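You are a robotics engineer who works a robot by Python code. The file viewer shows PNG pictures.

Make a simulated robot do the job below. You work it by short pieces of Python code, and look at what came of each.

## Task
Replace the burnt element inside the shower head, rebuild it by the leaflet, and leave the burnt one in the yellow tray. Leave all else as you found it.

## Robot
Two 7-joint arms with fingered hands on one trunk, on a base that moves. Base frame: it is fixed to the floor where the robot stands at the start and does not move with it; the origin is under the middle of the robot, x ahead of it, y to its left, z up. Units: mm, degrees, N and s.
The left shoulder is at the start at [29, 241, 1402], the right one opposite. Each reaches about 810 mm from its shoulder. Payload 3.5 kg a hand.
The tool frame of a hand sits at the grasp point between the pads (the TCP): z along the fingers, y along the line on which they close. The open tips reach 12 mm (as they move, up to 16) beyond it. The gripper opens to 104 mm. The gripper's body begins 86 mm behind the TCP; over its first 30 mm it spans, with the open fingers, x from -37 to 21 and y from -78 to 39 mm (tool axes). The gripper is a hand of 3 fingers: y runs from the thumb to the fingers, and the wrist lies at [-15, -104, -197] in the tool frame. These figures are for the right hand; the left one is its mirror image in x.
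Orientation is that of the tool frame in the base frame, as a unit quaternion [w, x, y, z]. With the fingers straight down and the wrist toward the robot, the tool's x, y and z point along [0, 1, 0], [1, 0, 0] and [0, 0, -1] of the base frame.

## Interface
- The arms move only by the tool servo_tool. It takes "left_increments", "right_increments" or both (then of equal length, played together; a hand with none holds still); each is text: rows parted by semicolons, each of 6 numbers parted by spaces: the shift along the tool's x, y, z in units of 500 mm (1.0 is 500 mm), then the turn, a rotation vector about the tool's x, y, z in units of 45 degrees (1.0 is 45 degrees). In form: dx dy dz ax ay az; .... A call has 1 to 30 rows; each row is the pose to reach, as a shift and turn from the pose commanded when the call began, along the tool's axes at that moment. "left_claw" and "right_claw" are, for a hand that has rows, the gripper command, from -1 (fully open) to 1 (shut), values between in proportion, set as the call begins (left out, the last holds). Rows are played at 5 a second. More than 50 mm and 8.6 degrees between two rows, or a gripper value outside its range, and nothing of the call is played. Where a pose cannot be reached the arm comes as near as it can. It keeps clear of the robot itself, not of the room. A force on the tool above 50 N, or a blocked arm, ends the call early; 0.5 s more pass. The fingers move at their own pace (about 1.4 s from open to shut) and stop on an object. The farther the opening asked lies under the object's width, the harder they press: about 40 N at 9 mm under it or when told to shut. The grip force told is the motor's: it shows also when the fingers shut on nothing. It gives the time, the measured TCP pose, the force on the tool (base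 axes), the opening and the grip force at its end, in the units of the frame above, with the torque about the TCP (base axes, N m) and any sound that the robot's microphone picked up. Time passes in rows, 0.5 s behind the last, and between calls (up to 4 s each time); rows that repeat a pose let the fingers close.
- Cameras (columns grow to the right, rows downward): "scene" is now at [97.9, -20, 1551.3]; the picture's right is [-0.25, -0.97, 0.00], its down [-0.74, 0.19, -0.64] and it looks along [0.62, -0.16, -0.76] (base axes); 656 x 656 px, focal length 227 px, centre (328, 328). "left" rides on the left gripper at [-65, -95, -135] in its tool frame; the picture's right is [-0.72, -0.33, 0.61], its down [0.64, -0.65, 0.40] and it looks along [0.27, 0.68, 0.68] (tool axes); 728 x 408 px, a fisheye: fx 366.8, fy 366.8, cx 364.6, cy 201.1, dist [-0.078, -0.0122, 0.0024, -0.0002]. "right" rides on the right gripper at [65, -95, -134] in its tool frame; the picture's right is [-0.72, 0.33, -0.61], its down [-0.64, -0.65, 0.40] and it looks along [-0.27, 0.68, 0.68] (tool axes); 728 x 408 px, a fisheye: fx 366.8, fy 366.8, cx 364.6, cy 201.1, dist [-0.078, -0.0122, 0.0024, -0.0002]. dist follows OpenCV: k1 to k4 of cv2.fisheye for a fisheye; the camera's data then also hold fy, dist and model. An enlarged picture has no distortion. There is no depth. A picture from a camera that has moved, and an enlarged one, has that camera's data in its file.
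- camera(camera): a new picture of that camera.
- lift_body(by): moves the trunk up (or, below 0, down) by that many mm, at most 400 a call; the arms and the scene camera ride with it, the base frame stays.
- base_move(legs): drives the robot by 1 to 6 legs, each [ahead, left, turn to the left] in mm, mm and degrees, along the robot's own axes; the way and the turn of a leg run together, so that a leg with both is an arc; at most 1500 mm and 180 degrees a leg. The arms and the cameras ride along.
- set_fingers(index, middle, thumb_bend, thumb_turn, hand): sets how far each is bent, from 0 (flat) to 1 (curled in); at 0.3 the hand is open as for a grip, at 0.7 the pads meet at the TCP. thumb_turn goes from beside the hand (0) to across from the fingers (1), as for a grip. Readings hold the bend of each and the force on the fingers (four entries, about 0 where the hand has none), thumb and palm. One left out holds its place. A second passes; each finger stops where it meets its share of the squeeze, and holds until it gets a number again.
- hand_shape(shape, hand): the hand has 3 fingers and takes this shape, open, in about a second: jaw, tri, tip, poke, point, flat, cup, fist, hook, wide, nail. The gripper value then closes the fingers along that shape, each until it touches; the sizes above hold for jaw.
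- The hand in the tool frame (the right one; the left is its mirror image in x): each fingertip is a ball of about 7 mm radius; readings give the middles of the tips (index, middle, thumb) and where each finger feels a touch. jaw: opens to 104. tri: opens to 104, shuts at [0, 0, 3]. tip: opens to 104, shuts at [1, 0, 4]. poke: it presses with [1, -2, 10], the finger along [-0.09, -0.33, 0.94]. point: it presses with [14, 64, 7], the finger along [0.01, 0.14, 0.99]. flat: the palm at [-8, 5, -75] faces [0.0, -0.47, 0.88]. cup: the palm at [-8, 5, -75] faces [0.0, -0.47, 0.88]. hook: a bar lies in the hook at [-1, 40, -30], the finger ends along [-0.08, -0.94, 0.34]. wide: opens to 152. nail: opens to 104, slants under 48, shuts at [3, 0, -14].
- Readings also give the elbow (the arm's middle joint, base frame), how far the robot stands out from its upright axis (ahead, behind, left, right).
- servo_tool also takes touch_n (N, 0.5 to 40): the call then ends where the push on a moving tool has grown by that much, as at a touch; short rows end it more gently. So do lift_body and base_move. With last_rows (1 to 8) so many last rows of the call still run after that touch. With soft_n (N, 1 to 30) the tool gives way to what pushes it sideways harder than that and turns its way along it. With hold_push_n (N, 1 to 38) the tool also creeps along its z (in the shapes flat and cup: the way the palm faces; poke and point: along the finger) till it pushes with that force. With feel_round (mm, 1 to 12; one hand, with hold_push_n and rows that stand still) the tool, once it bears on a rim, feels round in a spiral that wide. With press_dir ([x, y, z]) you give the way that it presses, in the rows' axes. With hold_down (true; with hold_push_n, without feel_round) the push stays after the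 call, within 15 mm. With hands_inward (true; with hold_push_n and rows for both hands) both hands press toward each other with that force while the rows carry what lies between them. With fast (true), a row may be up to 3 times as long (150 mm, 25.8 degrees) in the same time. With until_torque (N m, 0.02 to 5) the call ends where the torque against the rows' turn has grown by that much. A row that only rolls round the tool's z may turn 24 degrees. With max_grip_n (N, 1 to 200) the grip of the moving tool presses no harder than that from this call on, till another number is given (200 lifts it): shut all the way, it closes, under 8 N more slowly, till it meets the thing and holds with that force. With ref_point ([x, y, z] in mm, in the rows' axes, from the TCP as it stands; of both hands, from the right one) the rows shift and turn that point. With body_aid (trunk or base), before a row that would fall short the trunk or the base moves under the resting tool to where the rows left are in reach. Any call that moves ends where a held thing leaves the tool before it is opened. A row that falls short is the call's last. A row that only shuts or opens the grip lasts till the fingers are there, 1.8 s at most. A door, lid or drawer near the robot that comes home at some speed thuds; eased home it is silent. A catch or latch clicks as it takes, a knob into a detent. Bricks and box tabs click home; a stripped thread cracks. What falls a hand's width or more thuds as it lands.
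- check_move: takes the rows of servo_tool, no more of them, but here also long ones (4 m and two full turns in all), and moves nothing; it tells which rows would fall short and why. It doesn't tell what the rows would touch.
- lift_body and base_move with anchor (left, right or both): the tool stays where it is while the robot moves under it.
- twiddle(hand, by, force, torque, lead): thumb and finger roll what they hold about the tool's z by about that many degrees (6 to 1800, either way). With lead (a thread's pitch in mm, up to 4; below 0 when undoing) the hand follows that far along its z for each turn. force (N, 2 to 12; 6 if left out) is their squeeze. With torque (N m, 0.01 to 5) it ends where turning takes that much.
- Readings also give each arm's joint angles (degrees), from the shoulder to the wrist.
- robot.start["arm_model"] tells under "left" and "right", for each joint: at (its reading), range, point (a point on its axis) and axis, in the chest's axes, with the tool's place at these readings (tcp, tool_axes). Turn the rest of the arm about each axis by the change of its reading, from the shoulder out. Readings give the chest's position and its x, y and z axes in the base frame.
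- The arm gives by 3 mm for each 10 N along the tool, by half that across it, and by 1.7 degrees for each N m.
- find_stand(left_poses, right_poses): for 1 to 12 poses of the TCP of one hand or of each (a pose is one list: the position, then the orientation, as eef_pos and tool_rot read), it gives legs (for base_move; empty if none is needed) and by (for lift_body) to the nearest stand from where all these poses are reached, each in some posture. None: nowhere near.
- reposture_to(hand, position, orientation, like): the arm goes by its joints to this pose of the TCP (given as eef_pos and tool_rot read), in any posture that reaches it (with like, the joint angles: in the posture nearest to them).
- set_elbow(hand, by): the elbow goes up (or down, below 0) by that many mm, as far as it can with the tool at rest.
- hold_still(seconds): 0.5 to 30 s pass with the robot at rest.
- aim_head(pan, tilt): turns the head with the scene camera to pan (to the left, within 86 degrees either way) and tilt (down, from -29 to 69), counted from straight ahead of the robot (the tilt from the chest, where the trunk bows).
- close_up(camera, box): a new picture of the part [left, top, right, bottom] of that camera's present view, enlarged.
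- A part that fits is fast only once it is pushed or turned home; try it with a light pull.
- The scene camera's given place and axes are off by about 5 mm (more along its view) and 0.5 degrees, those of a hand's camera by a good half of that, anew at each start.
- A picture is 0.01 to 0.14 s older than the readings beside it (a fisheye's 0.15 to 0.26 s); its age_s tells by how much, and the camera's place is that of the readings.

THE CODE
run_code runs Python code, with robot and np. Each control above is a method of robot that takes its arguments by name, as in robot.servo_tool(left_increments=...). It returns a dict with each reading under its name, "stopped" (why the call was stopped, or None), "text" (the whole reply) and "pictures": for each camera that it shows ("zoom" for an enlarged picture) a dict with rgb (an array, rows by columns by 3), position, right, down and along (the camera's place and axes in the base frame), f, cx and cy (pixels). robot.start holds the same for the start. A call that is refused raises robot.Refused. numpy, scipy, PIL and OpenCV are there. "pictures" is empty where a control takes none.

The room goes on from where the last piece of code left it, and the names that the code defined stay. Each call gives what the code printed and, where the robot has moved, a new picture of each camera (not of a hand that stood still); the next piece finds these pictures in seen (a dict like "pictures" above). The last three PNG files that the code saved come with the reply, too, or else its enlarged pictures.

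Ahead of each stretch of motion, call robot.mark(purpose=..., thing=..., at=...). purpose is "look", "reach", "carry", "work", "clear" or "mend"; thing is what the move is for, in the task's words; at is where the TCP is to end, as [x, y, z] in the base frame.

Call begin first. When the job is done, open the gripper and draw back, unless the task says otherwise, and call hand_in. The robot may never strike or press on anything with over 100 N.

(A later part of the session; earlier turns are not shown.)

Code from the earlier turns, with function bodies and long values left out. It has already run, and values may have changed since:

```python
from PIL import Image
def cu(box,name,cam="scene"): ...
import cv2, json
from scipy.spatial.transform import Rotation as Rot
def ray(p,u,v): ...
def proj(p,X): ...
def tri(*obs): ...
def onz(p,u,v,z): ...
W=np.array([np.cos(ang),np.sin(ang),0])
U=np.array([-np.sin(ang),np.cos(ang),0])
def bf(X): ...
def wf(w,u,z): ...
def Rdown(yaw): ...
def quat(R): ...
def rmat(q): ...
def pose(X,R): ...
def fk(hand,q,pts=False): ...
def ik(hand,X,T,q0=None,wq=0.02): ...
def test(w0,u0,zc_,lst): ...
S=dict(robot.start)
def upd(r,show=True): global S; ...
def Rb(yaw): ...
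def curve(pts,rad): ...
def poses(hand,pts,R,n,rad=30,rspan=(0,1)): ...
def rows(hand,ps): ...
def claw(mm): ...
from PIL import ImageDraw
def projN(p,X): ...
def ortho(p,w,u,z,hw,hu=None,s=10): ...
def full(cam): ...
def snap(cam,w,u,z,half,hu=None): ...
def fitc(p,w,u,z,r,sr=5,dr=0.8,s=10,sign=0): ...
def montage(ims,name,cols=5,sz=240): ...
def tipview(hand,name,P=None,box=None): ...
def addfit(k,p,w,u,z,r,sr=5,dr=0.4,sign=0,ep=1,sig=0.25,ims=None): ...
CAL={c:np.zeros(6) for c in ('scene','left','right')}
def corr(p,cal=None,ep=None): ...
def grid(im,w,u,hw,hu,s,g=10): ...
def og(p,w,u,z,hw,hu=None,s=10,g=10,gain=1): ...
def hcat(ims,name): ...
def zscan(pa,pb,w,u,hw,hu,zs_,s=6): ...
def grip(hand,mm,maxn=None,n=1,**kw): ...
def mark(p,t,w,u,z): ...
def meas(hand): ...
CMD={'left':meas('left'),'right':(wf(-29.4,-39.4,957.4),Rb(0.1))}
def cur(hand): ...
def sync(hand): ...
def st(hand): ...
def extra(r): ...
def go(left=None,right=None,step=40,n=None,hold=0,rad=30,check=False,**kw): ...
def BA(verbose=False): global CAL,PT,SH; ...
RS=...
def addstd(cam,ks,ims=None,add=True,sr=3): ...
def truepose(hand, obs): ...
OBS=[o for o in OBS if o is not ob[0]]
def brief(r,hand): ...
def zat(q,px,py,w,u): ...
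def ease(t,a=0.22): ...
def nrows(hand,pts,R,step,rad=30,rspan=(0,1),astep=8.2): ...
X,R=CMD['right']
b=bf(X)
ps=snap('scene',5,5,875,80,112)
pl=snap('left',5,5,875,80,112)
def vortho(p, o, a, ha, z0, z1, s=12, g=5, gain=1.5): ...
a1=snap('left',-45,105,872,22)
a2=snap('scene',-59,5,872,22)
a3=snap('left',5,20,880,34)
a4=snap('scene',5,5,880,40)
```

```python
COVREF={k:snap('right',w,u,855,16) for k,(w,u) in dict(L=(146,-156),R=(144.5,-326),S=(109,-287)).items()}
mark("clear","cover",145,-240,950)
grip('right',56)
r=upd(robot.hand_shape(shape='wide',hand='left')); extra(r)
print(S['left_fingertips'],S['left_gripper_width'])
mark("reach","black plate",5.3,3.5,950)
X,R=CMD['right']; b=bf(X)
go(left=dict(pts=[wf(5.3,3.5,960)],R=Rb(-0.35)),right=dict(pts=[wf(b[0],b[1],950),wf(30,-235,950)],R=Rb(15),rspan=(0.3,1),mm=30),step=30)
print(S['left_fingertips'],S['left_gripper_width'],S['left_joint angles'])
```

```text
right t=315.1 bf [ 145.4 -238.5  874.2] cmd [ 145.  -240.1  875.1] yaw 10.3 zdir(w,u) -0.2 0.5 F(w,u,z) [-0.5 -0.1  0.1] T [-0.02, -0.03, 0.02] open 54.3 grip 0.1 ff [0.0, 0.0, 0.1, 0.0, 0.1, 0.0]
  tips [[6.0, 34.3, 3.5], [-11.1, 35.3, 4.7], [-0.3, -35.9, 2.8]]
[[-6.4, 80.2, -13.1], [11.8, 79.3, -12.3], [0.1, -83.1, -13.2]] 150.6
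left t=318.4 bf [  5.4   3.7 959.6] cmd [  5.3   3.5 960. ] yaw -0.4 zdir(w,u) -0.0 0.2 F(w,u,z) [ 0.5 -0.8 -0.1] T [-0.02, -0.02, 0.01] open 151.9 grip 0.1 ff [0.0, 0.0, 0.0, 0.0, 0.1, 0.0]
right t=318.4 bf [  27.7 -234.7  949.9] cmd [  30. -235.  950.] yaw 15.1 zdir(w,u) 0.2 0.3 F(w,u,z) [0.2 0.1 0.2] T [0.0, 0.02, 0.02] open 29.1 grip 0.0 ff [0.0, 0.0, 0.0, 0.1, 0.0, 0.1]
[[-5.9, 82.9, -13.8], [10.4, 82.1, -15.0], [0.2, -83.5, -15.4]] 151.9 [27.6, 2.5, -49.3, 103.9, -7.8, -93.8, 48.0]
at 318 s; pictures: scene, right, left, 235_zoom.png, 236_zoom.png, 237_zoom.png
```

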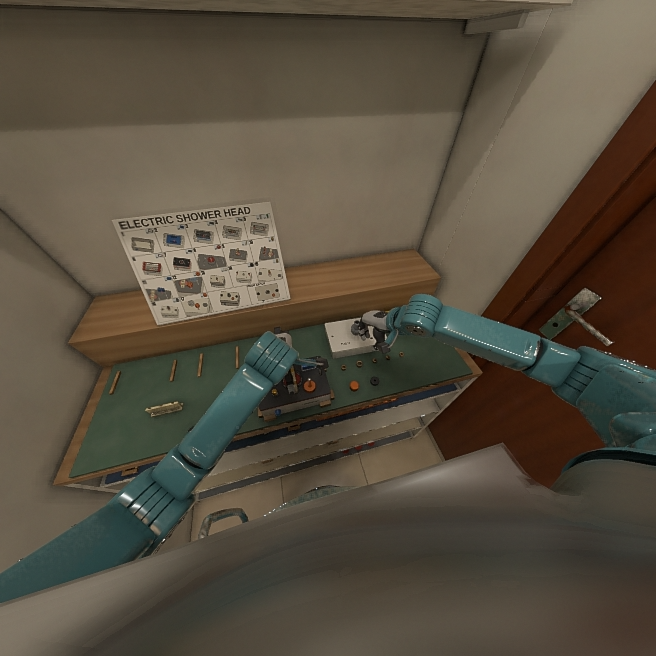

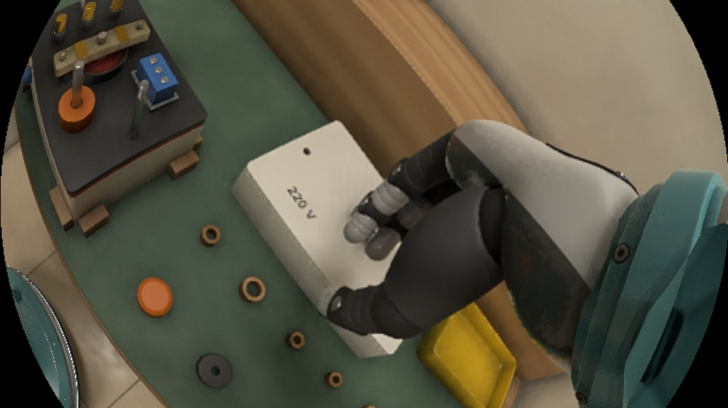

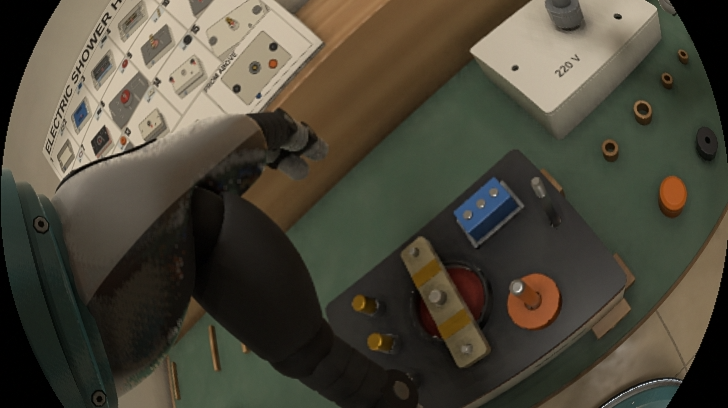

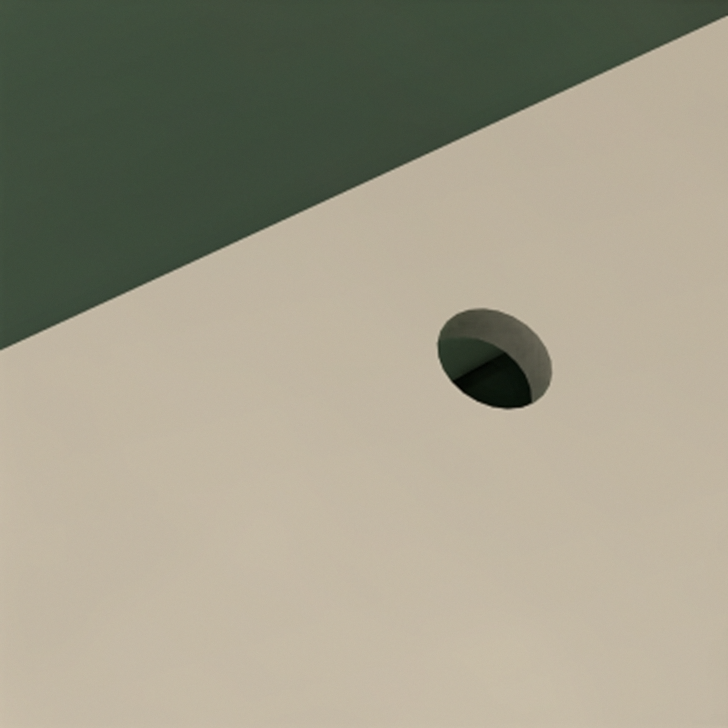

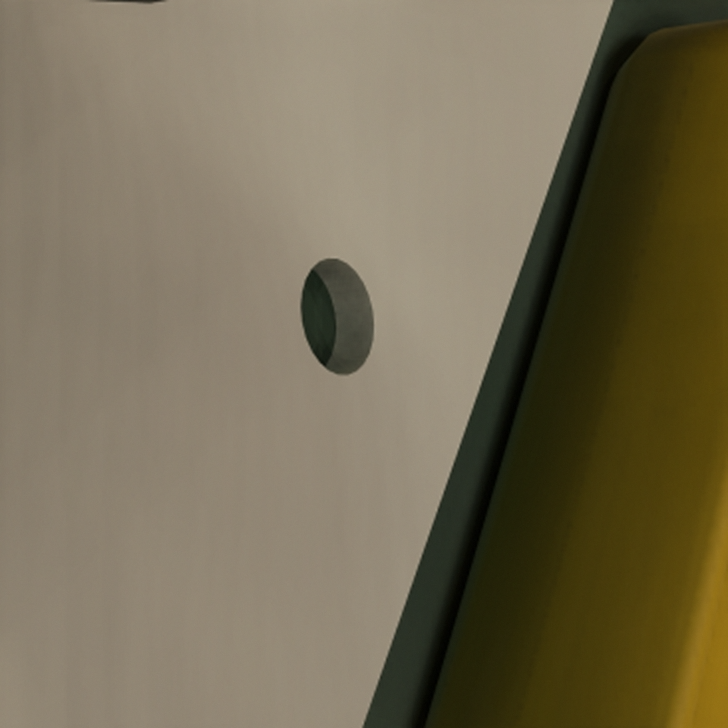

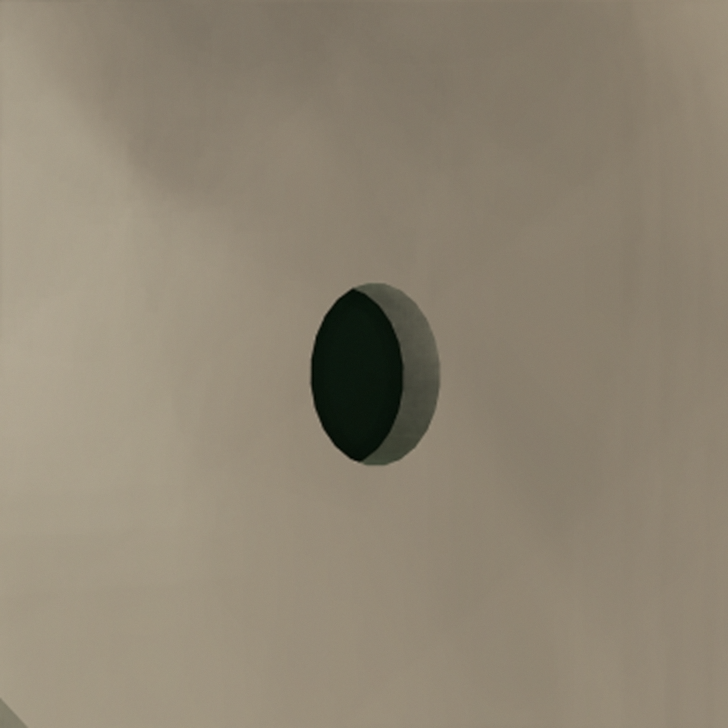

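```python
for c in ('scene','left','right'): full(c)
PT.update(t1=np.array([41.5,-37.5,893]),t3=np.array([41.5,-59.5,893]),c1=np.array([37.5,57.5,897]),c2=np.array([5.5,57.5,897]),c3=np.array([-26.5,57.5,897]),stem=np.array([5.5,5,902]))
RS.update(t1=(2.9,-1),t3=(2.9,-1),c1=(5,0),c2=(5,0),c3=(5,0),stem=(3,0))
ims=[]; OB={}
OB['left']=addstd('left',['t1','t3','r1','r2','r3','r4'],ims,add=False,sr=4)
OB['right']=addstd('right',['t1','t3','r1','r2','r3','r4'],ims,add=False,sr=4)
for k in ('t1','t3'):
    for p in (ps,pl):
        X,r_,I=fitc(corr(p),*PT[k],2.9,4,0.2,sign=-1); uv=projN(corr(p),wf(*X)); OB.setdefault('old',[]).append((k,p,uv[0],uv[1],0.3,1)); ims.append((k+p['cam'],I)); print(k,X-PT[k])
montage(ims,'a.png',8,140)
```

```text
left t1 [-0.  -2.1  0. ] 2.91
  left t3 [-0.1 -2.4  0. ] 2.9
  left r1 [ 0.8 -1.3  0. ] 4.8
  left r2 [ 1.  -0.9  0. ] 6.77
  left r3 [ 0.9 -0.8  0. ] 3.78
  left r4 [ 0.9 -0.8  0. ] 3.77
  right t1 [-2.8  0.8  0. ] 2.96
  right t3 [-2.8  0.5  0. ] 2.92
  right r1 [-1.7  0.4  0. ] 4.78
  right r2 [-1.4  0.6  0. ] 6.73
  right r3 [-1.5  0.8  0. ] 3.76
  right r4 [-1.4  1.1  0. ] 3.75
t1 [-0.9 -0.9  0. ]
t1 [1.8 1.3 0. ]
t3 [-1.  -1.1  0. ]
t3 [-1.2 -2.7  0. ]
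at 318 s; pictures: a.png
```

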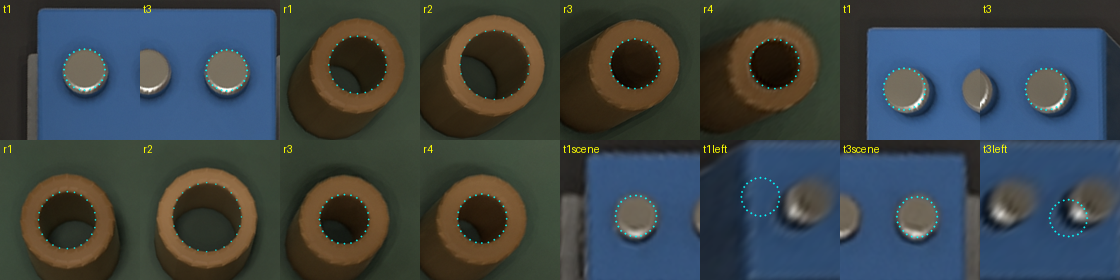

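```python
OBS+=OB['left']+OB['right']+[OB['old'][0],OB['old'][2]]
BA(); 
def shot(p,Xt,Rt,hand,m=None):
    # picture with camera placed by the true hand pose
    X,R=m or meas(hand); q=corr(p); D=Rt@R.T
    q['position']=Xt+D@(q['position']-X)
    for k in ('right','down','along'): q[k]=D@q[k]
    q['cam']='none'; return q
CAL['none']=np.zeros(6)
_corr=corr
def corr(p,cal=None,ep=None): return dict(p) if p['cam']=='none' else _corr(p,cal,ep)
TL=truepose('left',OB['left']); TR=truepose('right',OB['right'])
e1=shot(snap('left',-60,-60,872,22),*TL,'left'); e2=shot(snap('right',-50,-95,872,22),*TR,'right'); e3=snap('scene',-60,-60,872,22)
e4=shot(snap('left',-55,-88,875,22),*TL,'left'); e5=shot(snap('left',66,-88,875,22),*TL,'left');e6=shot(snap('right',66,-88,875,22),*TR,'right'); e7=shot(snap('left',66,97,875,22),*TL,'left')
montage([(n,og(e,w,u,874.5,14,s=10,g=5,gain=1.8)) for n,e,w,u in [('L',e4,-55,-88),('R',e2,-55,-88),('S',snap('scene',-55,-88,875,22),-55,-88),('L',e5,66,-88),('R',e6,66,-88),('S',snap('scene',66,-88,875,22),66,-88),('L',e7,66,97),('S',snap('scene',66,97,875,22),66,97)]],'a.png',4,280)
```

```text
cost 132.5 ep [0.01 0.01 0.08]
scene [-2.93 -1.29 -9.21  0.26 -0.02  0.04] sd [1.46 1.64 1.47 0.13 0.12 0.12]
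left [ 1.96  0.84  5.97  0.1  -0.28 -0.1 ] sd [0.55 0.58 0.83 0.13 0.12 0.11]
right [-1.1  -0.64 -8.78 -0.41  0.11  0.16] sd [0.52 0.49 0.75 0.12 0.11 0.1 ]
{'inlet': array([  5.83,   5.5 , 969.56]), 'r1': array([  37.52, -165.71,  824.14]), 'r2': array([  36.67, -220.44,  825.06]), 'r3': array([  36.35, -275.2 ,  823.2 ]), 'r4': array([  36.02, -325.01,  823.26]), 'r5': array([  35.59, -374.76,  823.45]), 'studL': array([  6.55,  89.9 , 928.2 ]), 'studR': array([  4.95, -80.09, 929.15]), 't1': array([ 41.38, -37.57, 893.  ]), 't3': array([ 41.37, -59.63, 892.96])}
  true [  4.5   5.2 961.1] cmd [  5.3   3.5 960. ] read [  5.4   3.7 959.6] drot [0.1 0.1 0. ] cost 7.7
  true [  29.1 -235.2  950.1] cmd [  30. -235.  950.] read [  27.7 -234.7  949.9] drot [-0.   0.1 -0.2] cost 4.8
at 318 s; pictures: a.png
```

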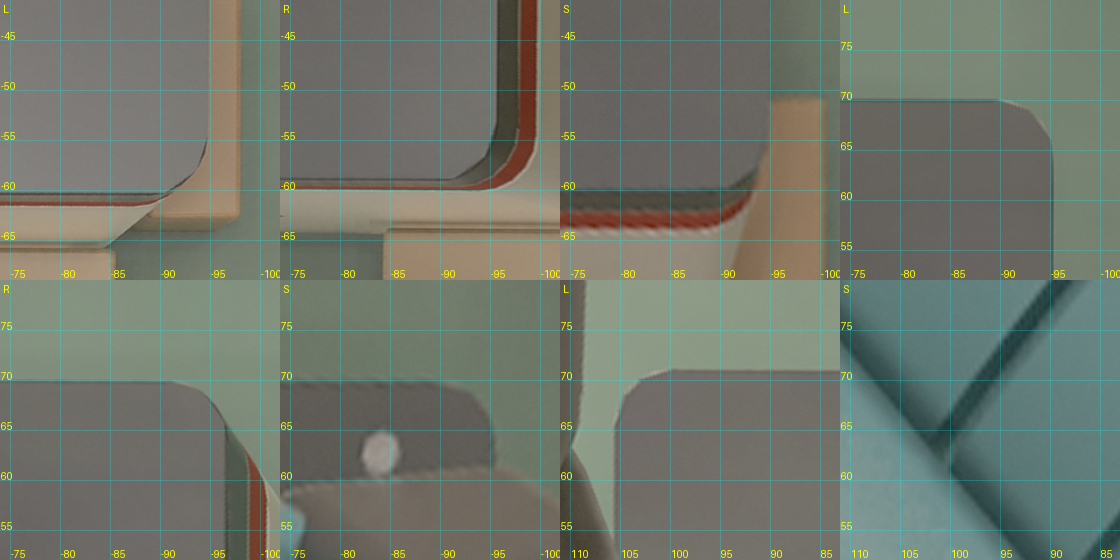

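```python
def BA(verbose=False,it=5):
    global CAL,PT,SH
    ks=sorted({o[0] for o in OBS if isinstance(o[0],str)}); key=lambda p:(p['cam'],)+tuple(np.round(p['position'],0))
    shots=sorted({key(o[1]) for o in OBS if isinstance(o[0],str)}); cams=('scene','left','right')
    nk=len(ks); o_s=21+3*nk; N=o_s+6*len(shots)
    x=np.r_[CAL['scene'],CAL['left'],CAL['right'],np.zeros(3),np.ravel([wf(*PT[k]) for k in ks]),np.zeros(6*len(shots))]
    sp=np.r_[[4,4,7,.4,.4,.4],[2.2,2.2,5,.25,.25,.25]*2,[2,2,.2],np.full(3*nk,1e6),np.ravel([[.3,.3,.3,.05,.05,.05] if s[0]=='scene' else [.7,.7,.7,.12,.12,.12] for s in shots])]
    def r1(o,c,ep,X):
        k,p,u,v,sg,e=o; q=_corr(p,{p['cam']:c},ep if e==0 else None); d=X-q['position']
        cc=np.array([d@q['right'],d@q['down'],d@q['along']]); return cc[:2]-cc[2]*np.array([u-p['cx'],v-p['cy']])/p['f']
    for _ in range(it):
        A=np.diag(1/sp**2); g=-x/sp**2; g[21:o_s]=0; D=[]; cost=0
        for o in OBS:
            ci=6*cams.index(o[1]['cam']); st_=isinstance(o[0],str); c=x[ci:ci+6].copy(); ep=x[18:21]
            if st_: si=o_s+6*shots.index(key(o[1])); c+=x[si:si+6]; ki=21+3*ks.index(o[0]); X=x[ki:ki+3]
            else: X=o[0]
            r0=r1(o,c,ep,X); J=np.zeros((2,N)); h=1e-3
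            Jc=np.stack([(r1(o,c+h*e,ep,X)-r0)/h for e in np.eye(6)],1); J[:,ci:ci+6]=Jc
            if st_: J[:,si:si+6]=Jc; J[:,ki:ki+3]=np.stack([(r1(o,c,ep,X+h*e)-r0)/h for e in np.eye(3)],1)
            if o[5]==0: J[:,18:21]=np.stack([(r1(o,c,ep+h*e,X)-r0)/h for e in np.eye(3)],1)
            n2=(r0@r0)/o[4]**2; w=1/o[4]**2/np.sqrt(1+n2/4); A+=w*J.T@J; g-=w*J.T@r0; cost+=n2; D.append((o[0] if st_ else 'tip',o[1]['cam'],np.round(r0,2)))
        x=x+np.linalg.solve(A,g)
    for i,c in enumerate(cams): CAL[c]=x[6*i:6*i+6]
    for i,k in enumerate(ks): PT[k]=bf(x[21+3*i:24+3*i])
    SH=dict(zip(shots,x[o_s:].reshape(-1,6))); sd=np.sqrt(np.diag(np.linalg.inv(A)))
    with np.printoptions(precision=2):
        print('cost %.1f'%cost,len(OBS),'ep',x[18:21])
        for i,c in enumerate(cams): print(c,CAL[c],'sd',sd[6*i:6*i+6])
        for i,k in enumerate(ks): print(' ',k,PT[k],sd[21+3*i:24+3*i])
        if verbose:
            for d in D:
                if np.abs(d[2]).max()>0.3: print(d)
            for k,v in SH.items(): print(k[0],v)
BA(True)
TL=truepose('left',OB['left']); TR=truepose('right',OB['right'])
e2=shot(snap('right',-50,-95,872,22),*TR,'right')
e4=shot(snap('left',-55,-88,875,22),*TL,'left'); e5=shot(snap('left',66,-88,875,22),*TL,'left');e6=shot(snap('right',66,-88,875,22),*TR,'right'); e7=shot(snap('left',66,97,875,22),*TL,'left'); e8=shot(snap('right',66,97,875,22),*TR,'right')
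s1=snap('scene',-55,-88,875,22); s2=snap('scene',66,-88,875,22)
def corners(z): montage([(n,og(e,w,u,z,14,s=10,g=5,gain=1.8)) for n,e,w,u in [('L',e4,-55,-88),('R',e2,-55,-88),('S',s1,-55,-88),('L',e5,66,-88),('R',e6,66,-88),('S',s2,66,-88),('L',e7,66,97),('R',e8,66,97)]],'a.png',4,280)
corners(875)
```

```text
cost 16.3 89 ep [0.02 0.41 0.01]
scene [-2.18 -1.66 -8.63  0.23 -0.06 -0.  ] sd [1.39 1.58 1.4  0.12 0.11 0.12]
left [ 2.3   0.54  5.99  0.04 -0.3  -0.08] sd [0.51 0.55 0.79 0.12 0.11 0.1 ]
right [-0.98  0.18 -8.12 -0.28  0.05  0.15] sd [0.49 0.46 0.7  0.11 0.1  0.09]
  inlet [  6.2    5.01 968.9 ] [0.43 0.38 0.7 ]
  r1 [  38.02 -166.09  823.27] [0.47 0.47 0.87]
  r2 [  37.69 -221.1   823.37] [0.51 0.56 0.88]
  r3 [  37.37 -276.04  821.52] [0.57 0.67 0.91]
  r4 [  37.07 -326.    821.62] [0.64 0.79 0.94]
  r5 [  36.77 -375.95  821.72] [0.71 0.91 0.97]
  studL [  6.81  89.59 927.62] [0.6  0.42 0.83]
  studR [  5.63 -80.69 928.21] [0.44 0.48 0.85]
  t1 [ 39.58 -38.85 894.62] [0.61 0.41 0.99]
  t3 [ 39.58 -60.96 894.52] [0.56 0.42 0.96]
('tip', 'left', array([ 0.21, -0.71]))
('tip', 'left', array([0.44, 0.34]))
('tip', 'left', array([-1.14,  1.35]))
('tip', 'right', array([-0.46, -0.48]))
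('tip', 'right', array([-0.39, -0.15]))
left [-0.26 -0.13 -0.26  0.08  0.01 -0.06]
left [ 0.19 -0.22  1.16  0.   -0.05  0.05]
left [-0.33  0.69 -0.07 -0.06 -0.02 -0.04]
left [ 0.19 -0.24 -0.21  0.02  0.01  0.02]
left [-0.3   0.63 -0.42 -0.06 -0.04  0.05]
left [-0.21 -0.15  0.48  0.   -0.04 -0.01]
left [ 1.07 -0.97 -0.39  0.07  0.06 -0.05]
right [ 0.3   0.02 -0.26 -0.01  0.04  0.04]
right [ 1.05 -0.21 -0.05 -0.02  0.14  0.03]
right [-0.42 -0.45 -0.11 -0.04 -0.02  0.02]
right [ 0.34 -0.28  0.2  -0.01  0.04  0.  ]
right [ 0.59  0.88 -0.57 -0.13  0.05 -0.05]
right [ 0.33  0.16 -0.78  0.   -0.02 -0.05]
right [-1.37  0.08  0.54  0.05 -0.11 -0.06]
right [-0.17 -0.34  0.22  0.07 -0.08  0.04]
right [-0.34  0.6   0.59 -0.03  0.01  0.06]
scene [-0.03  0.    0.02  0.   -0.01 -0.01]
scene [-0. -0.  0.  0. -0.  0.]
scene [ 0.01 -0.01 -0.04  0.    0.01  0.  ]
scene [ 0.02  0.01  0.01 -0.    0.    0.  ]
  true [  4.9   4.5 959.4] cmd [  5.3   3.5 960. ] read [  5.4   3.7 959.6] drot [-0.   0.   0.1] cost 0.7
  true [  28.6 -235.6  950.9] cmd [  30. -235.  950.] read [  27.7 -234.7  949.9] drot [-0.1 -0.  -0.1] cost 1.8
at 318 s; pictures: a.png
```

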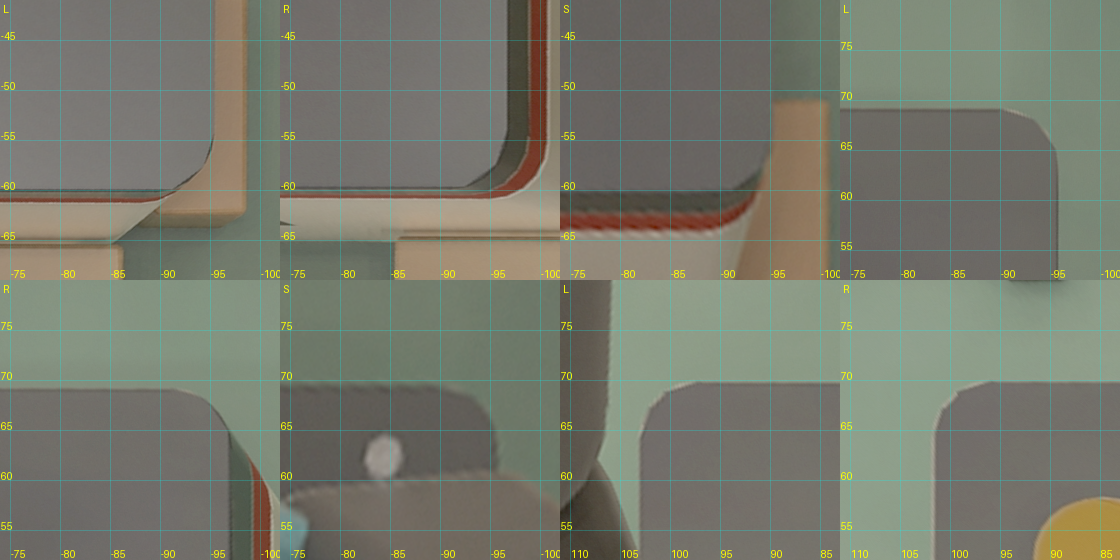

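```python
def wide(mm): return mm*104/152
mark("reach","black plate",5.8,3,868)
go(left=dict(pts=[wf(6.0,2.5,869)],mm=wide(141)),step=22)
print(S['left_fingertips'],S['left_gripper_width'])
ims=[]; ob=addstd('left',['t1','t3','r1','r2'],ims,add=False); montage(ims,'a.png',8,140); TL=truepose('left',ob)
print([bf(TL[0]+TL[1]@np.array(t)) for t in S['left_fingertips']])
full('right'); full('scene'); z1=snap('right',5,3,880,90,30); Image.fromarray(z1['rgb']).save('b.png')
```

```text
left t=320.0 bf [  5.1   1.5 868.3] cmd [  6.    2.5 869. ] yaw -0.4 zdir(w,u) -0.0 0.2 F(w,u,z) [0. 0. 0.] T [0.0, 0.01, 0.04] open 141.8 grip 0.0 ff [0.0, 0.1, 0.0, 0.0, 0.0, 0.1]
[[-6.3, 78.1, -10.8], [11.1, 77.8, -9.0], [-0.1, -79.0, -8.8]] 141.8
  left t1 [-0.6  0.8  0. ] 3.13
  left t3 [-0.5  1.2  0. ] 3.14
  left r1 [0.5 2.1 0. ] 4.75
  left r2 [0.6 2.6 0. ] 6.72
  true [  4.    0.4 869.7] cmd [  6.    2.5 869. ] read [  5.1   1.5 868.3] drot [-0.   0.  -0.1] cost 2.9
[array([ 82. ,  -6.7, 880.4]), array([ 81.9,  10.7, 878.6]), array([-75. ,   1.1, 878.5])]
at 320 s; pictures: scene, left, a.png, b.png
```

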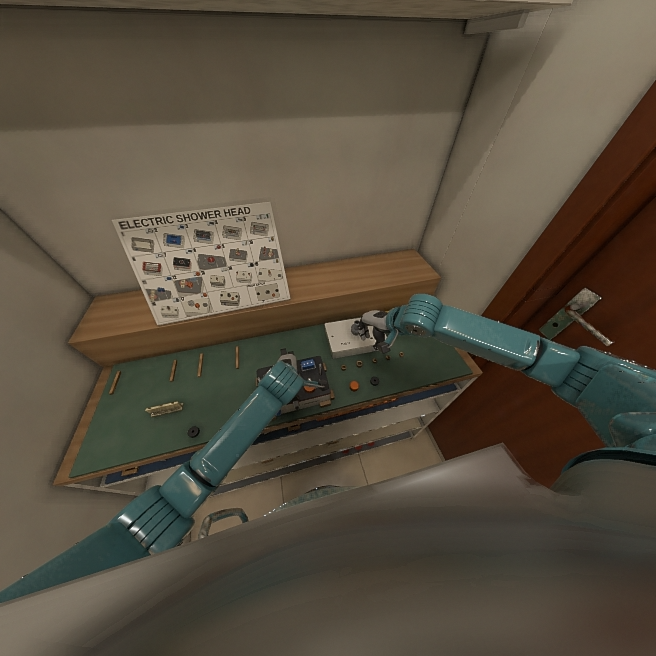

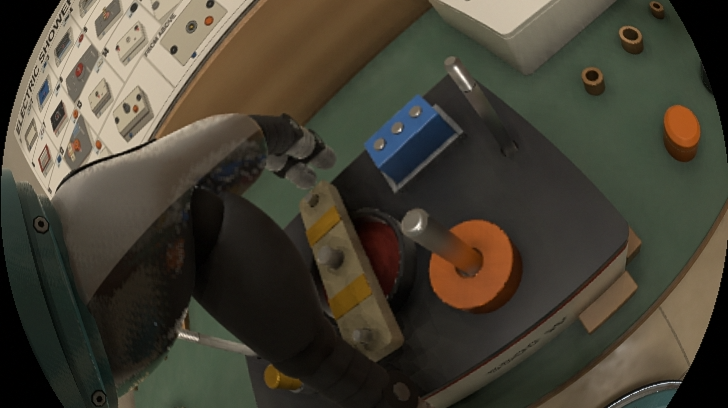

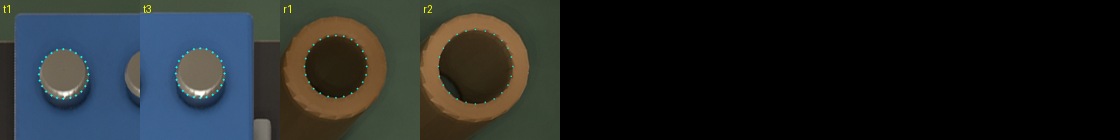

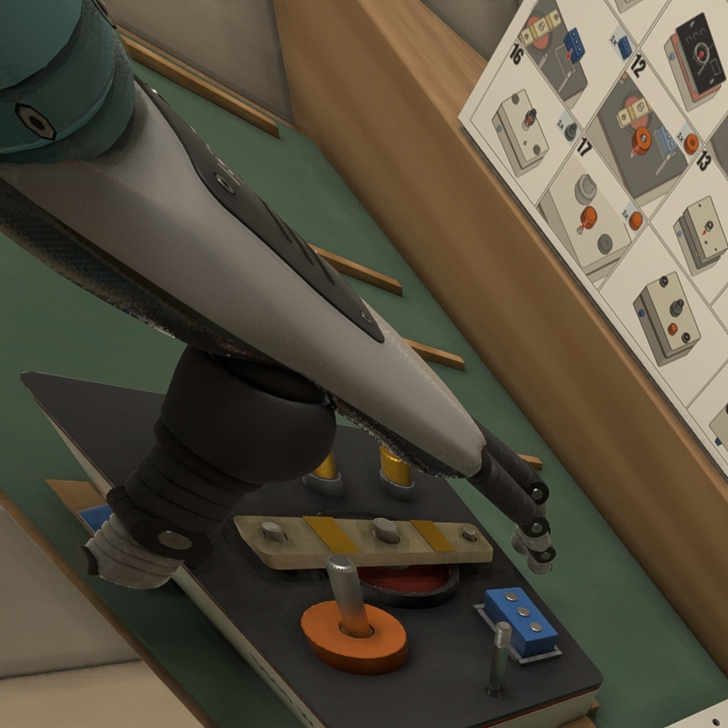

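```python
X,R=CMD['left']
go(left=dict(pts=[X+1.6*W+1.5*U+[0,0,-1.0]],mm=wide(133)),n=3)
print(S['left_fingertips'],S['left_gripper_width'])
ob=addstd('left',['t1','t3','r1','r2'],add=False); TL=truepose('left',ob)
print([bf(TL[0]+TL[1]@np.array(t)) for t in S['left_fingertips']])
full('right'); full('scene'); z1=snap('right',-65,3,875,18); z2=snap('right',76,3,875,18); z3=snap('left',72,3,875,18)
hcat([Image.fromarray((255*(z['rgb']/255.)**(1/1.4)).astype(np.uint8)).resize((420,420)) for z in (z1,z2,z3)],'a.png')
```

```text
> left_touch: [[-6.5, 64.9, -4.7], [11.4, 62.8, -5.1], [0.2, -65.3, -4.6]]
left t=321.7 bf [  8.2   2.4 868. ] cmd [  7.6   4.  868. ] yaw -0.4 zdir(w,u) 0.0 0.0 F(w,u,z) [-1.4  0.   1.9] T [0.0, 0.02, 0.01] open 130.2 grip 3.3 ff [2.5, 0.6, 0.0, 0.0, 5.2, 0.0]
[[-5.9, 69.6, -3.3], [11.5, 70.2, -4.2], [0.1, -72.4, -6.8]] 130.2
  left t1 [ 0.7 -1.6  0. ] 3.18
  left t3 [ 0.8 -1.5  0. ] 3.19
  left r1 [ 0.5 -1.8  0. ] 4.8
  left r2 [ 0.6 -2.   0. ] 6.78
  true [  7.9   3.9 867.7] cmd [  7.6   4.  868. ] read [  8.2   2.4 868. ] drot [ 0. -0.  0.] cost 1.6
[array([ 77.4,  -2.5, 871.1]), array([ 78.1,  14.9, 872. ]), array([-64.5,   4.5, 874.5])]
at 322 s; pictures: scene, left, a.png
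```

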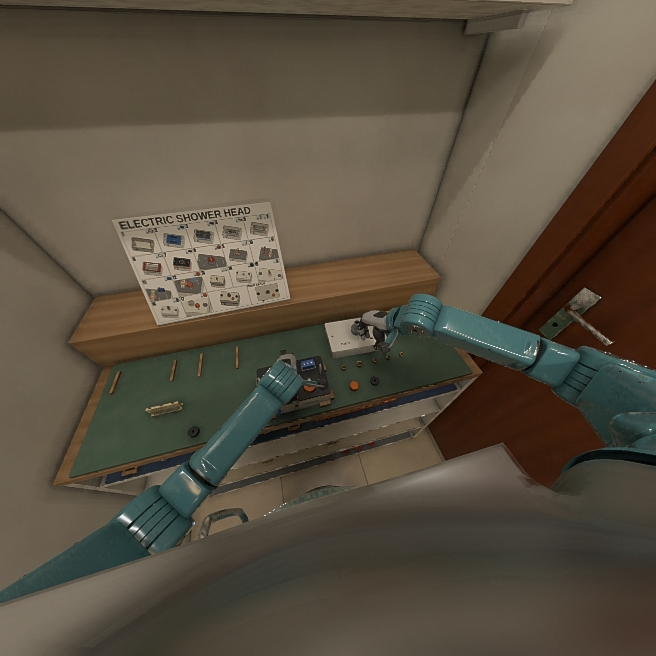

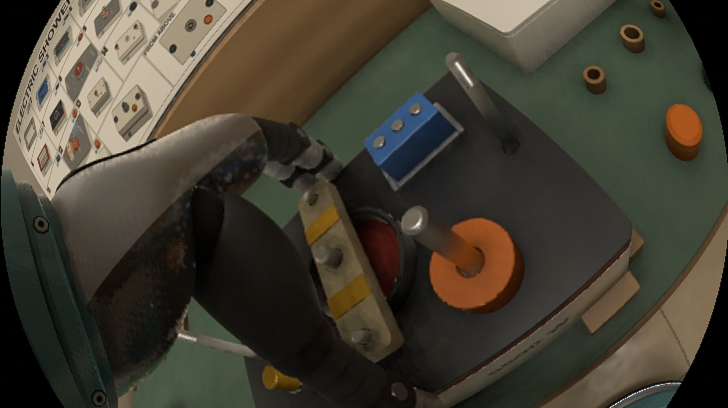

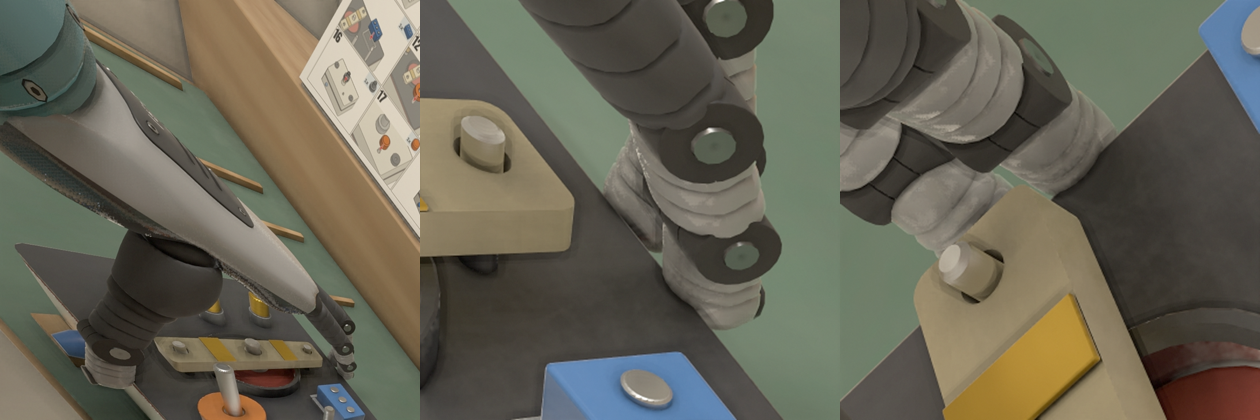

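```python
X,R=CMD['left']
go(left=dict(pts=[X-1.4*W+[0,0,-0.8]],R=R@Rot.from_rotvec([np.radians(-0.7),0,0]).as_matrix(),mm=wide(140)),n=2)
grip('left',wide(110),9,n=3)
ob=addstd('left',['t1','t3','r1','r2'],add=False); TL=truepose('left',ob)
print([bf(TL[0]+TL[1]@np.array(t)) for t in S['left_fingertips']])
full('right'); full('scene'); z2=snap('right',76,3,875,18); z3=snap('scene',-62,3,872,18); z1=dict(robot.close_up(camera='right',box=[10,20,60,70])['pictures']['zoom'])
hcat([Image.fromarray((255*(z['rgb']/255.)**(1/1.4)).astype(np.uint8)).resize((420,420)) for z in (z1,z2,z3)],'a.png')
```

```text
left t=322.6 bf [  6.5   4.1 867. ] cmd [  6.2   4.  867.2] yaw -0.4 zdir(w,u) 0.7 -0.2 F(w,u,z) [0.1 0.1 0.2] T [0.0, 0.01, 0.02] open 138.0 grip 0.0 ff [0.0, 0.1, 0.1, 0.0, 0.0, 0.1]
  > left_touch: [[-6.0, 65.5, -4.3], [10.9, 64.5, -2.0], [0.5, -65.2, -6.9]]
left t=324.0 bf [  6.6   2.8 867.5] cmd [  6.2   4.  867.2] yaw -0.3 zdir(w,u) 1.0 -0.2 F(w,u,z) [0.6 0.8 1.7] T [-0.06, -0.13, 0.0] open 126.8 grip 9.1 ff [5.7, 4.5, 0.1, 0.1, 9.8, 0.0]
  tips [[-5.8, 70.3, -4.9], [10.9, 68.9, -1.9], [-0.2, -71.0, -4.8]]
  left t1 [0.9 0.7 0. ] 3.18
  left t3 [0.9 0.9 0. ] 3.18
  left r1 [1.2 1.3 0. ] 4.78
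  left r2 [1.3 1.5 0. ] 6.75
  true [  5.3   2.  867.9] cmd [  6.2   4.  867.2] read [  6.6   2.8 867.5] drot [-0.1  0.  -0.1] cost 1.7
[array([ 75.5,  -4.3, 874. ]), array([ 74.2,  12.4, 870.9]), array([-65.8,   2.3, 871.5])]
at 324 s; pictures: scene, left, a.png
```

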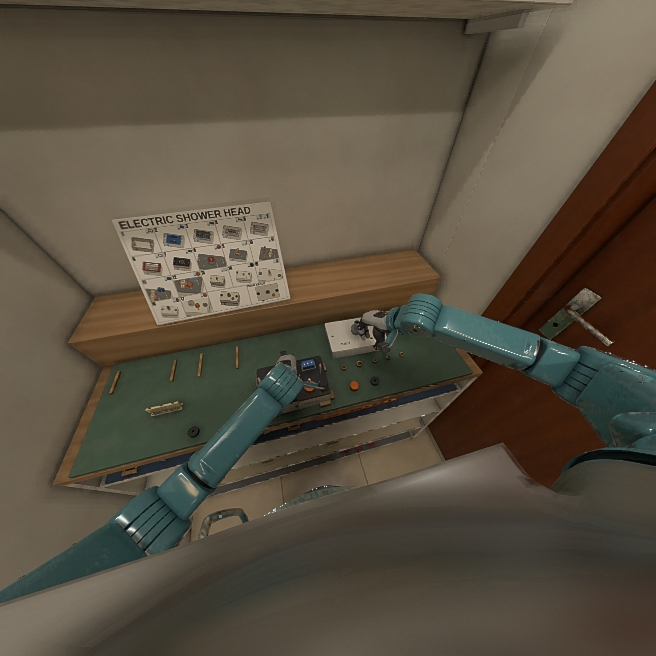

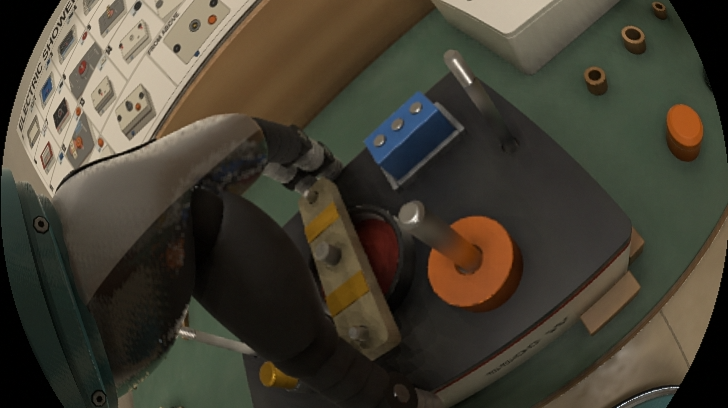

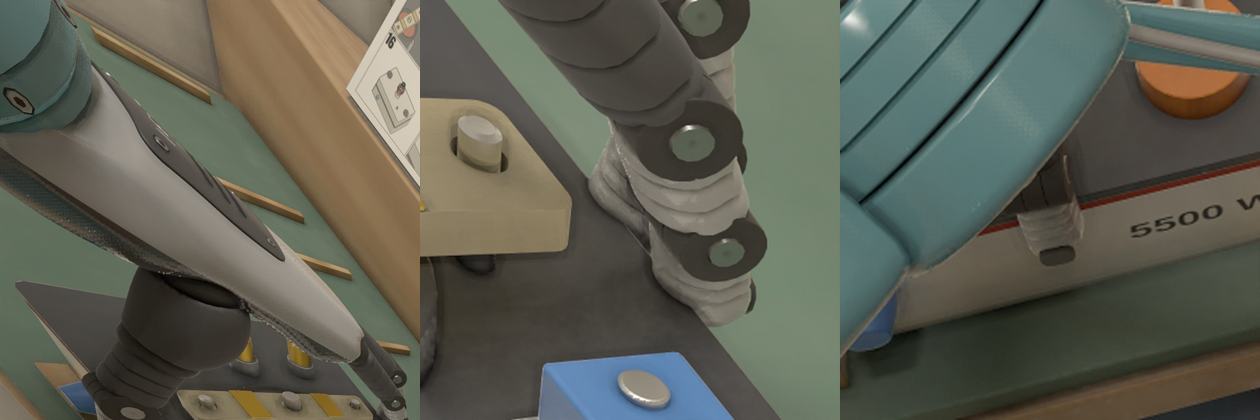

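```python
PLATE_G=CMD['left']; PLATE_Gt=TL; full('left')
PREF=dict(obs=ob,hole=snap('left',5.6,-80.7,873,16),m=meas('left'))
X,R=CMD['left']; mark("carry","black plate",*bf(X+[0,0,70]))
r=go(left=dict(pts=[X+[0,0,12]]),n=5,hold=2); print(S.get('left_mean force'),S['left_fingertips'])
full('right'); full('scene'); full('left')
z1=snap('right',5,-90,875,75,25); Image.fromarray((255*(z1['rgb']/255.)**(1/1.4)).astype(np.uint8)).save('a.png')
z1=snap('scene',-60,5,875,20,105); Image.fromarray((255*(z1['rgb']/255.)**(1/1.4)).astype(np.uint8)).save('b.png')
```

```text
> left_touch: [[-6.2, 64.5, -2.6], [10.8, 64.8, -2.4], [0.1, -65.0, -5.7]]
left t=325.5 bf [  5.6   3.8 878.6] cmd [  6.2   4.  879.2] yaw -0.4 zdir(w,u) 0.7 -0.0 F(w,u,z) [-0.4  0.  -1.7] T [-0.02, 0.02, 0.06] open 126.0 grip 9.3 ff [6.2, 4.5, 0.1, 0.0, 10.5, 0.0]
[0.0, 0.09, -2.66] [[-5.8, 70.3, -4.9], [10.9, 68.9, -1.9], [0.3, -70.3, -4.7]]
at 326 s; pictures: scene, left, a.png, b.png
```

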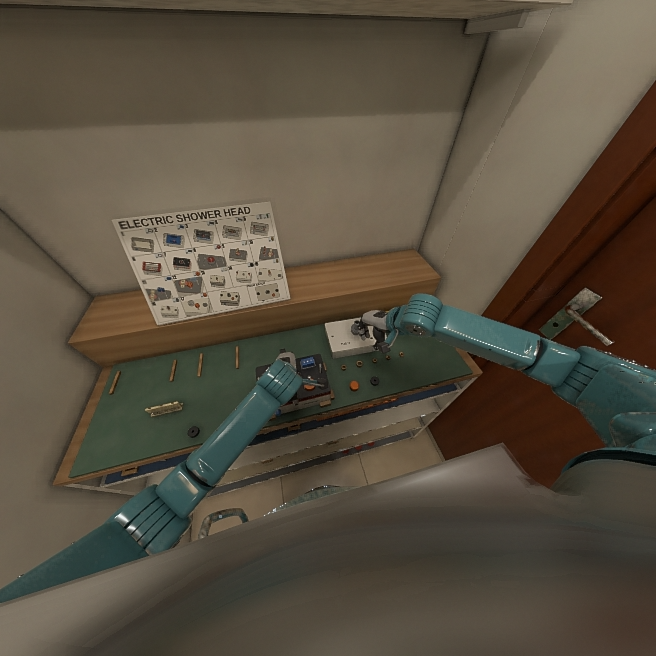

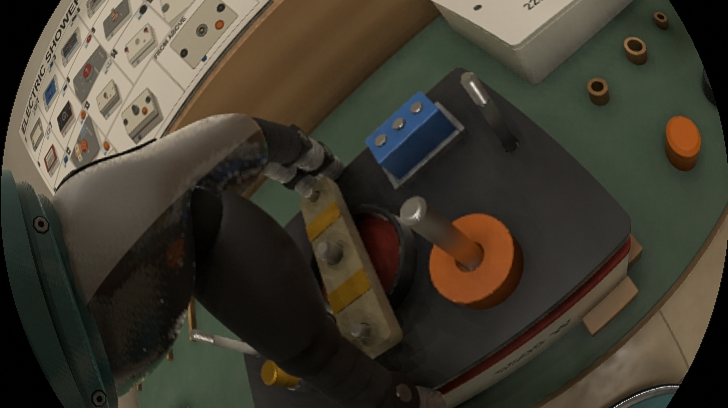

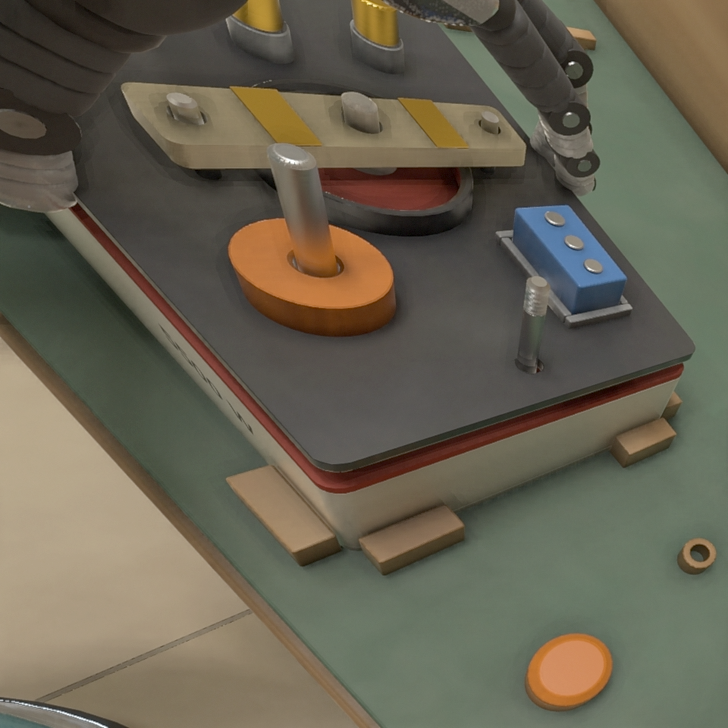

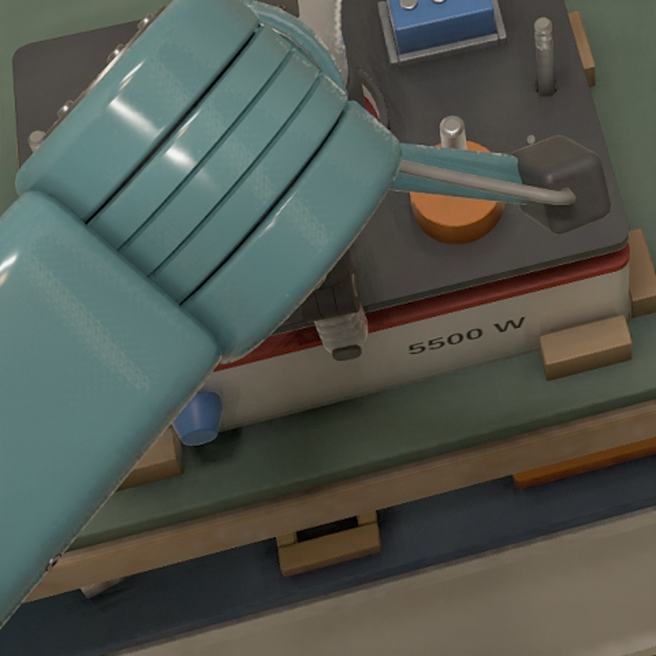

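```python
X,R=PLATE_G
r=go(left=dict(pts=[X+[0,0,70]]),n=8,max_grip_n=12); print(S['left_fingertips'])
full('right'); full('scene'); full('left')
def intool(hand,p,X):  # nothing but a helper: point to tool frame
    T,R=meas(hand); return R.T@(X-T)
ims=[]
out=[]
for k in ('t1','t3'):
    w,u,z=PT[k]; p=snap('left',w,u,z+70,14); Xf,r_,I=fitc(corr(p),w,u,z+70,3.1,4,.2,sign=-1); ims.append((k,I)); print(k,Xf-PT[k])
p=snap('left',5.6,-80.7,943,16); Xf,r_,I=fitc(corr(p),5.6,-80.7,943,4,4,.3,sign=1); ims.append(('hole',I)); print(Xf,r_)
obw=addstd('left',['r1','r2','r3'],ims,add=False); montage(ims,'a.png',8,140); PLATE_Ht=truepose('left',obw)
z1=snap('right',5,-90,905,75,25); Image.fromarray((255*(z1['rgb']/255.)**(1/1.4)).astype(np.uint8)).save('b.png')
```

```text
> left_touch: [[-6.8, 64.8, -1.7], [10.8, 64.9, -1.8], [-0.1, -64.7, -4.7]]
left t=327.5 bf [  5.6   4.  937.2] cmd [  6.2   4.  937.2] yaw -0.4 zdir(w,u) 0.7 -0.0 F(w,u,z) [ 0.6  0.3 -1.7] T [0.04, 0.01, 0.01] open 124.4 grip 11.5 ff [6.2, 6.1, 0.1, 0.0, 12.4, 0.1]
[[-6.3, 69.0, -3.3], [10.9, 68.9, -1.9], [0.3, -70.3, -4.7]]
t1 [-2.5 -1.4 70. ]
t3 [-3.3 -0.5 70. ]
[  3.6 -80.4 943. ] 3.814046908456805
  left r1 [ 1.  -0.5  0. ] 4.83
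  left r2 [ 1.1 -0.8  0. ] 6.82
  left r3 [ 1.  -1.1  0. ] 3.81
  true [  5.2   3.8 936.4] cmd [  6.2   4.  937.2] read [  5.6   4.  937.2] drot [0.1 0.  0. ] cost 0.9
at 328 s; pictures: scene, left, a.png, b.png
```

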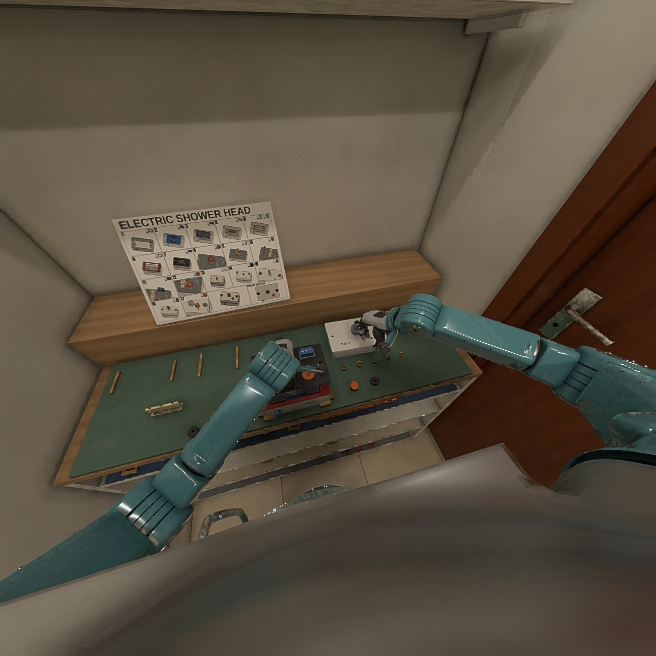

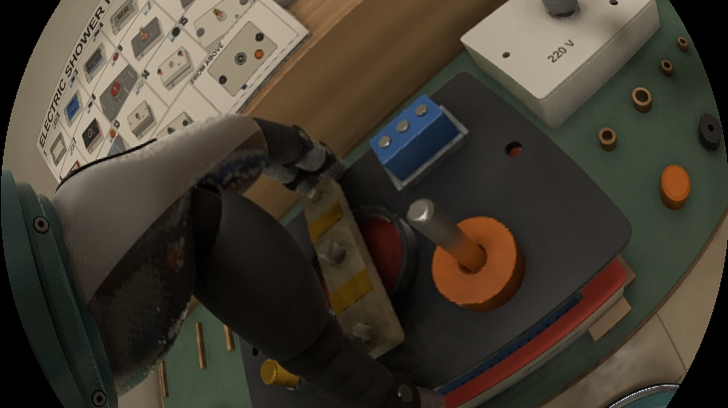

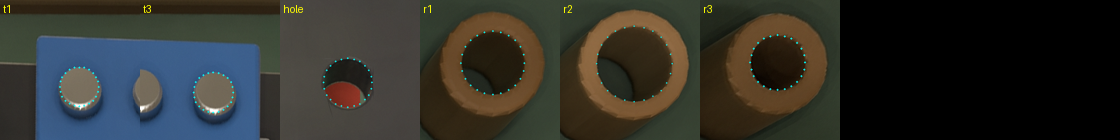

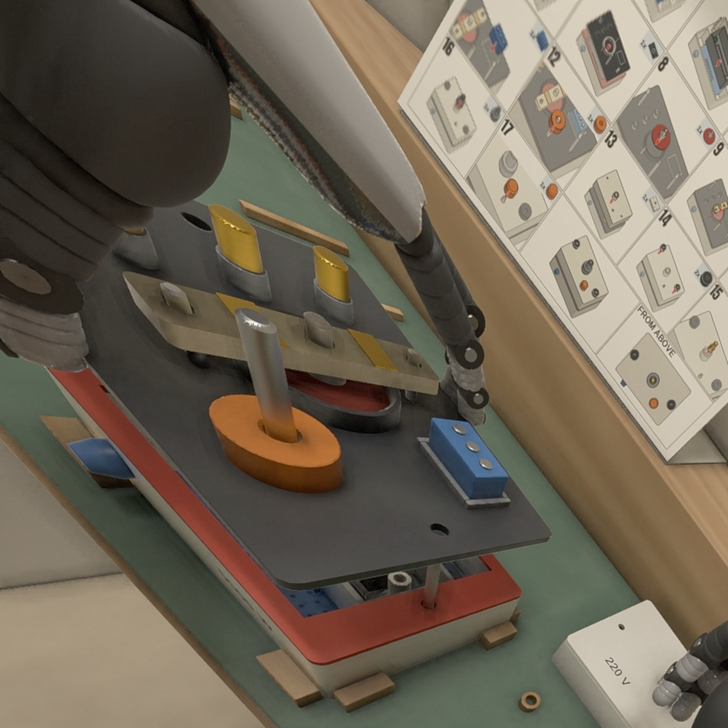

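```python
def pxshift(a,b):
    ga=cv2.cvtColor(a,cv2.COLOR_RGB2GRAY).astype(np.float32); gb=cv2.cvtColor(b,cv2.COLOR_RGB2GRAY).astype(np.float32)
    h,w=ga.shape; t=ga[h//4:3*h//4,w//4:3*w//4]; m=cv2.matchTemplate(gb,t,cv2.TM_CCOEFF_NORMED); _,v,_,l=cv2.minMaxLoc(m)
    return (l[0]-w//4,l[1]-h//4),round(v,2)
BX=dict(hole=[484,119,544,179],shaft=[390,180,450,240],back=[300,160,360,220],brass=[250,344,310,404])
def handshots(): return {k:robot.close_up(camera='left',box=b)['pictures']['zoom']['rgb'] for k,b in BX.items()}
A=handshots()
r=upd(robot.hold_still(seconds=2)); st('left'); print(S['left_fingertips'],S['left_touch'],S['left_mean force'])
B=handshots()
for k in BX: print(k,pxshift(A[k],B[k]))
montage([(k,B[k]) for k in BX],'a.png',4,300)
```

```text
left t=329.5 bf [  5.5   4.2 936.9] cmd [  6.2   4.  937.2] yaw -0.4 zdir(w,u) 0.7 -0.0 F(w,u,z) [-0.4 -0.4 -2.7] T [0.05, 0.0, 0.02] open 125.4 grip 12.4 ff [6.7, 5.8, 0.0, 0.0, 12.5, 0.0]
[[-5.7, 69.1, -3.9], [10.9, 68.9, -1.9], [-0.7, -70.3, -4.9]] [[-6.2, 65.3, -2.4], [10.9, 64.9, -1.5], [-1.8, -65.1, -4.9]] [0.03, -0.01, -2.64]
hole ((-11, -19), 0.98)
shaft ((-16, -6), 0.96)
back ((-6, 1), 0.95)
brass ((13, 9), 0.97)
at 330 s; pictures: scene, a.png
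```

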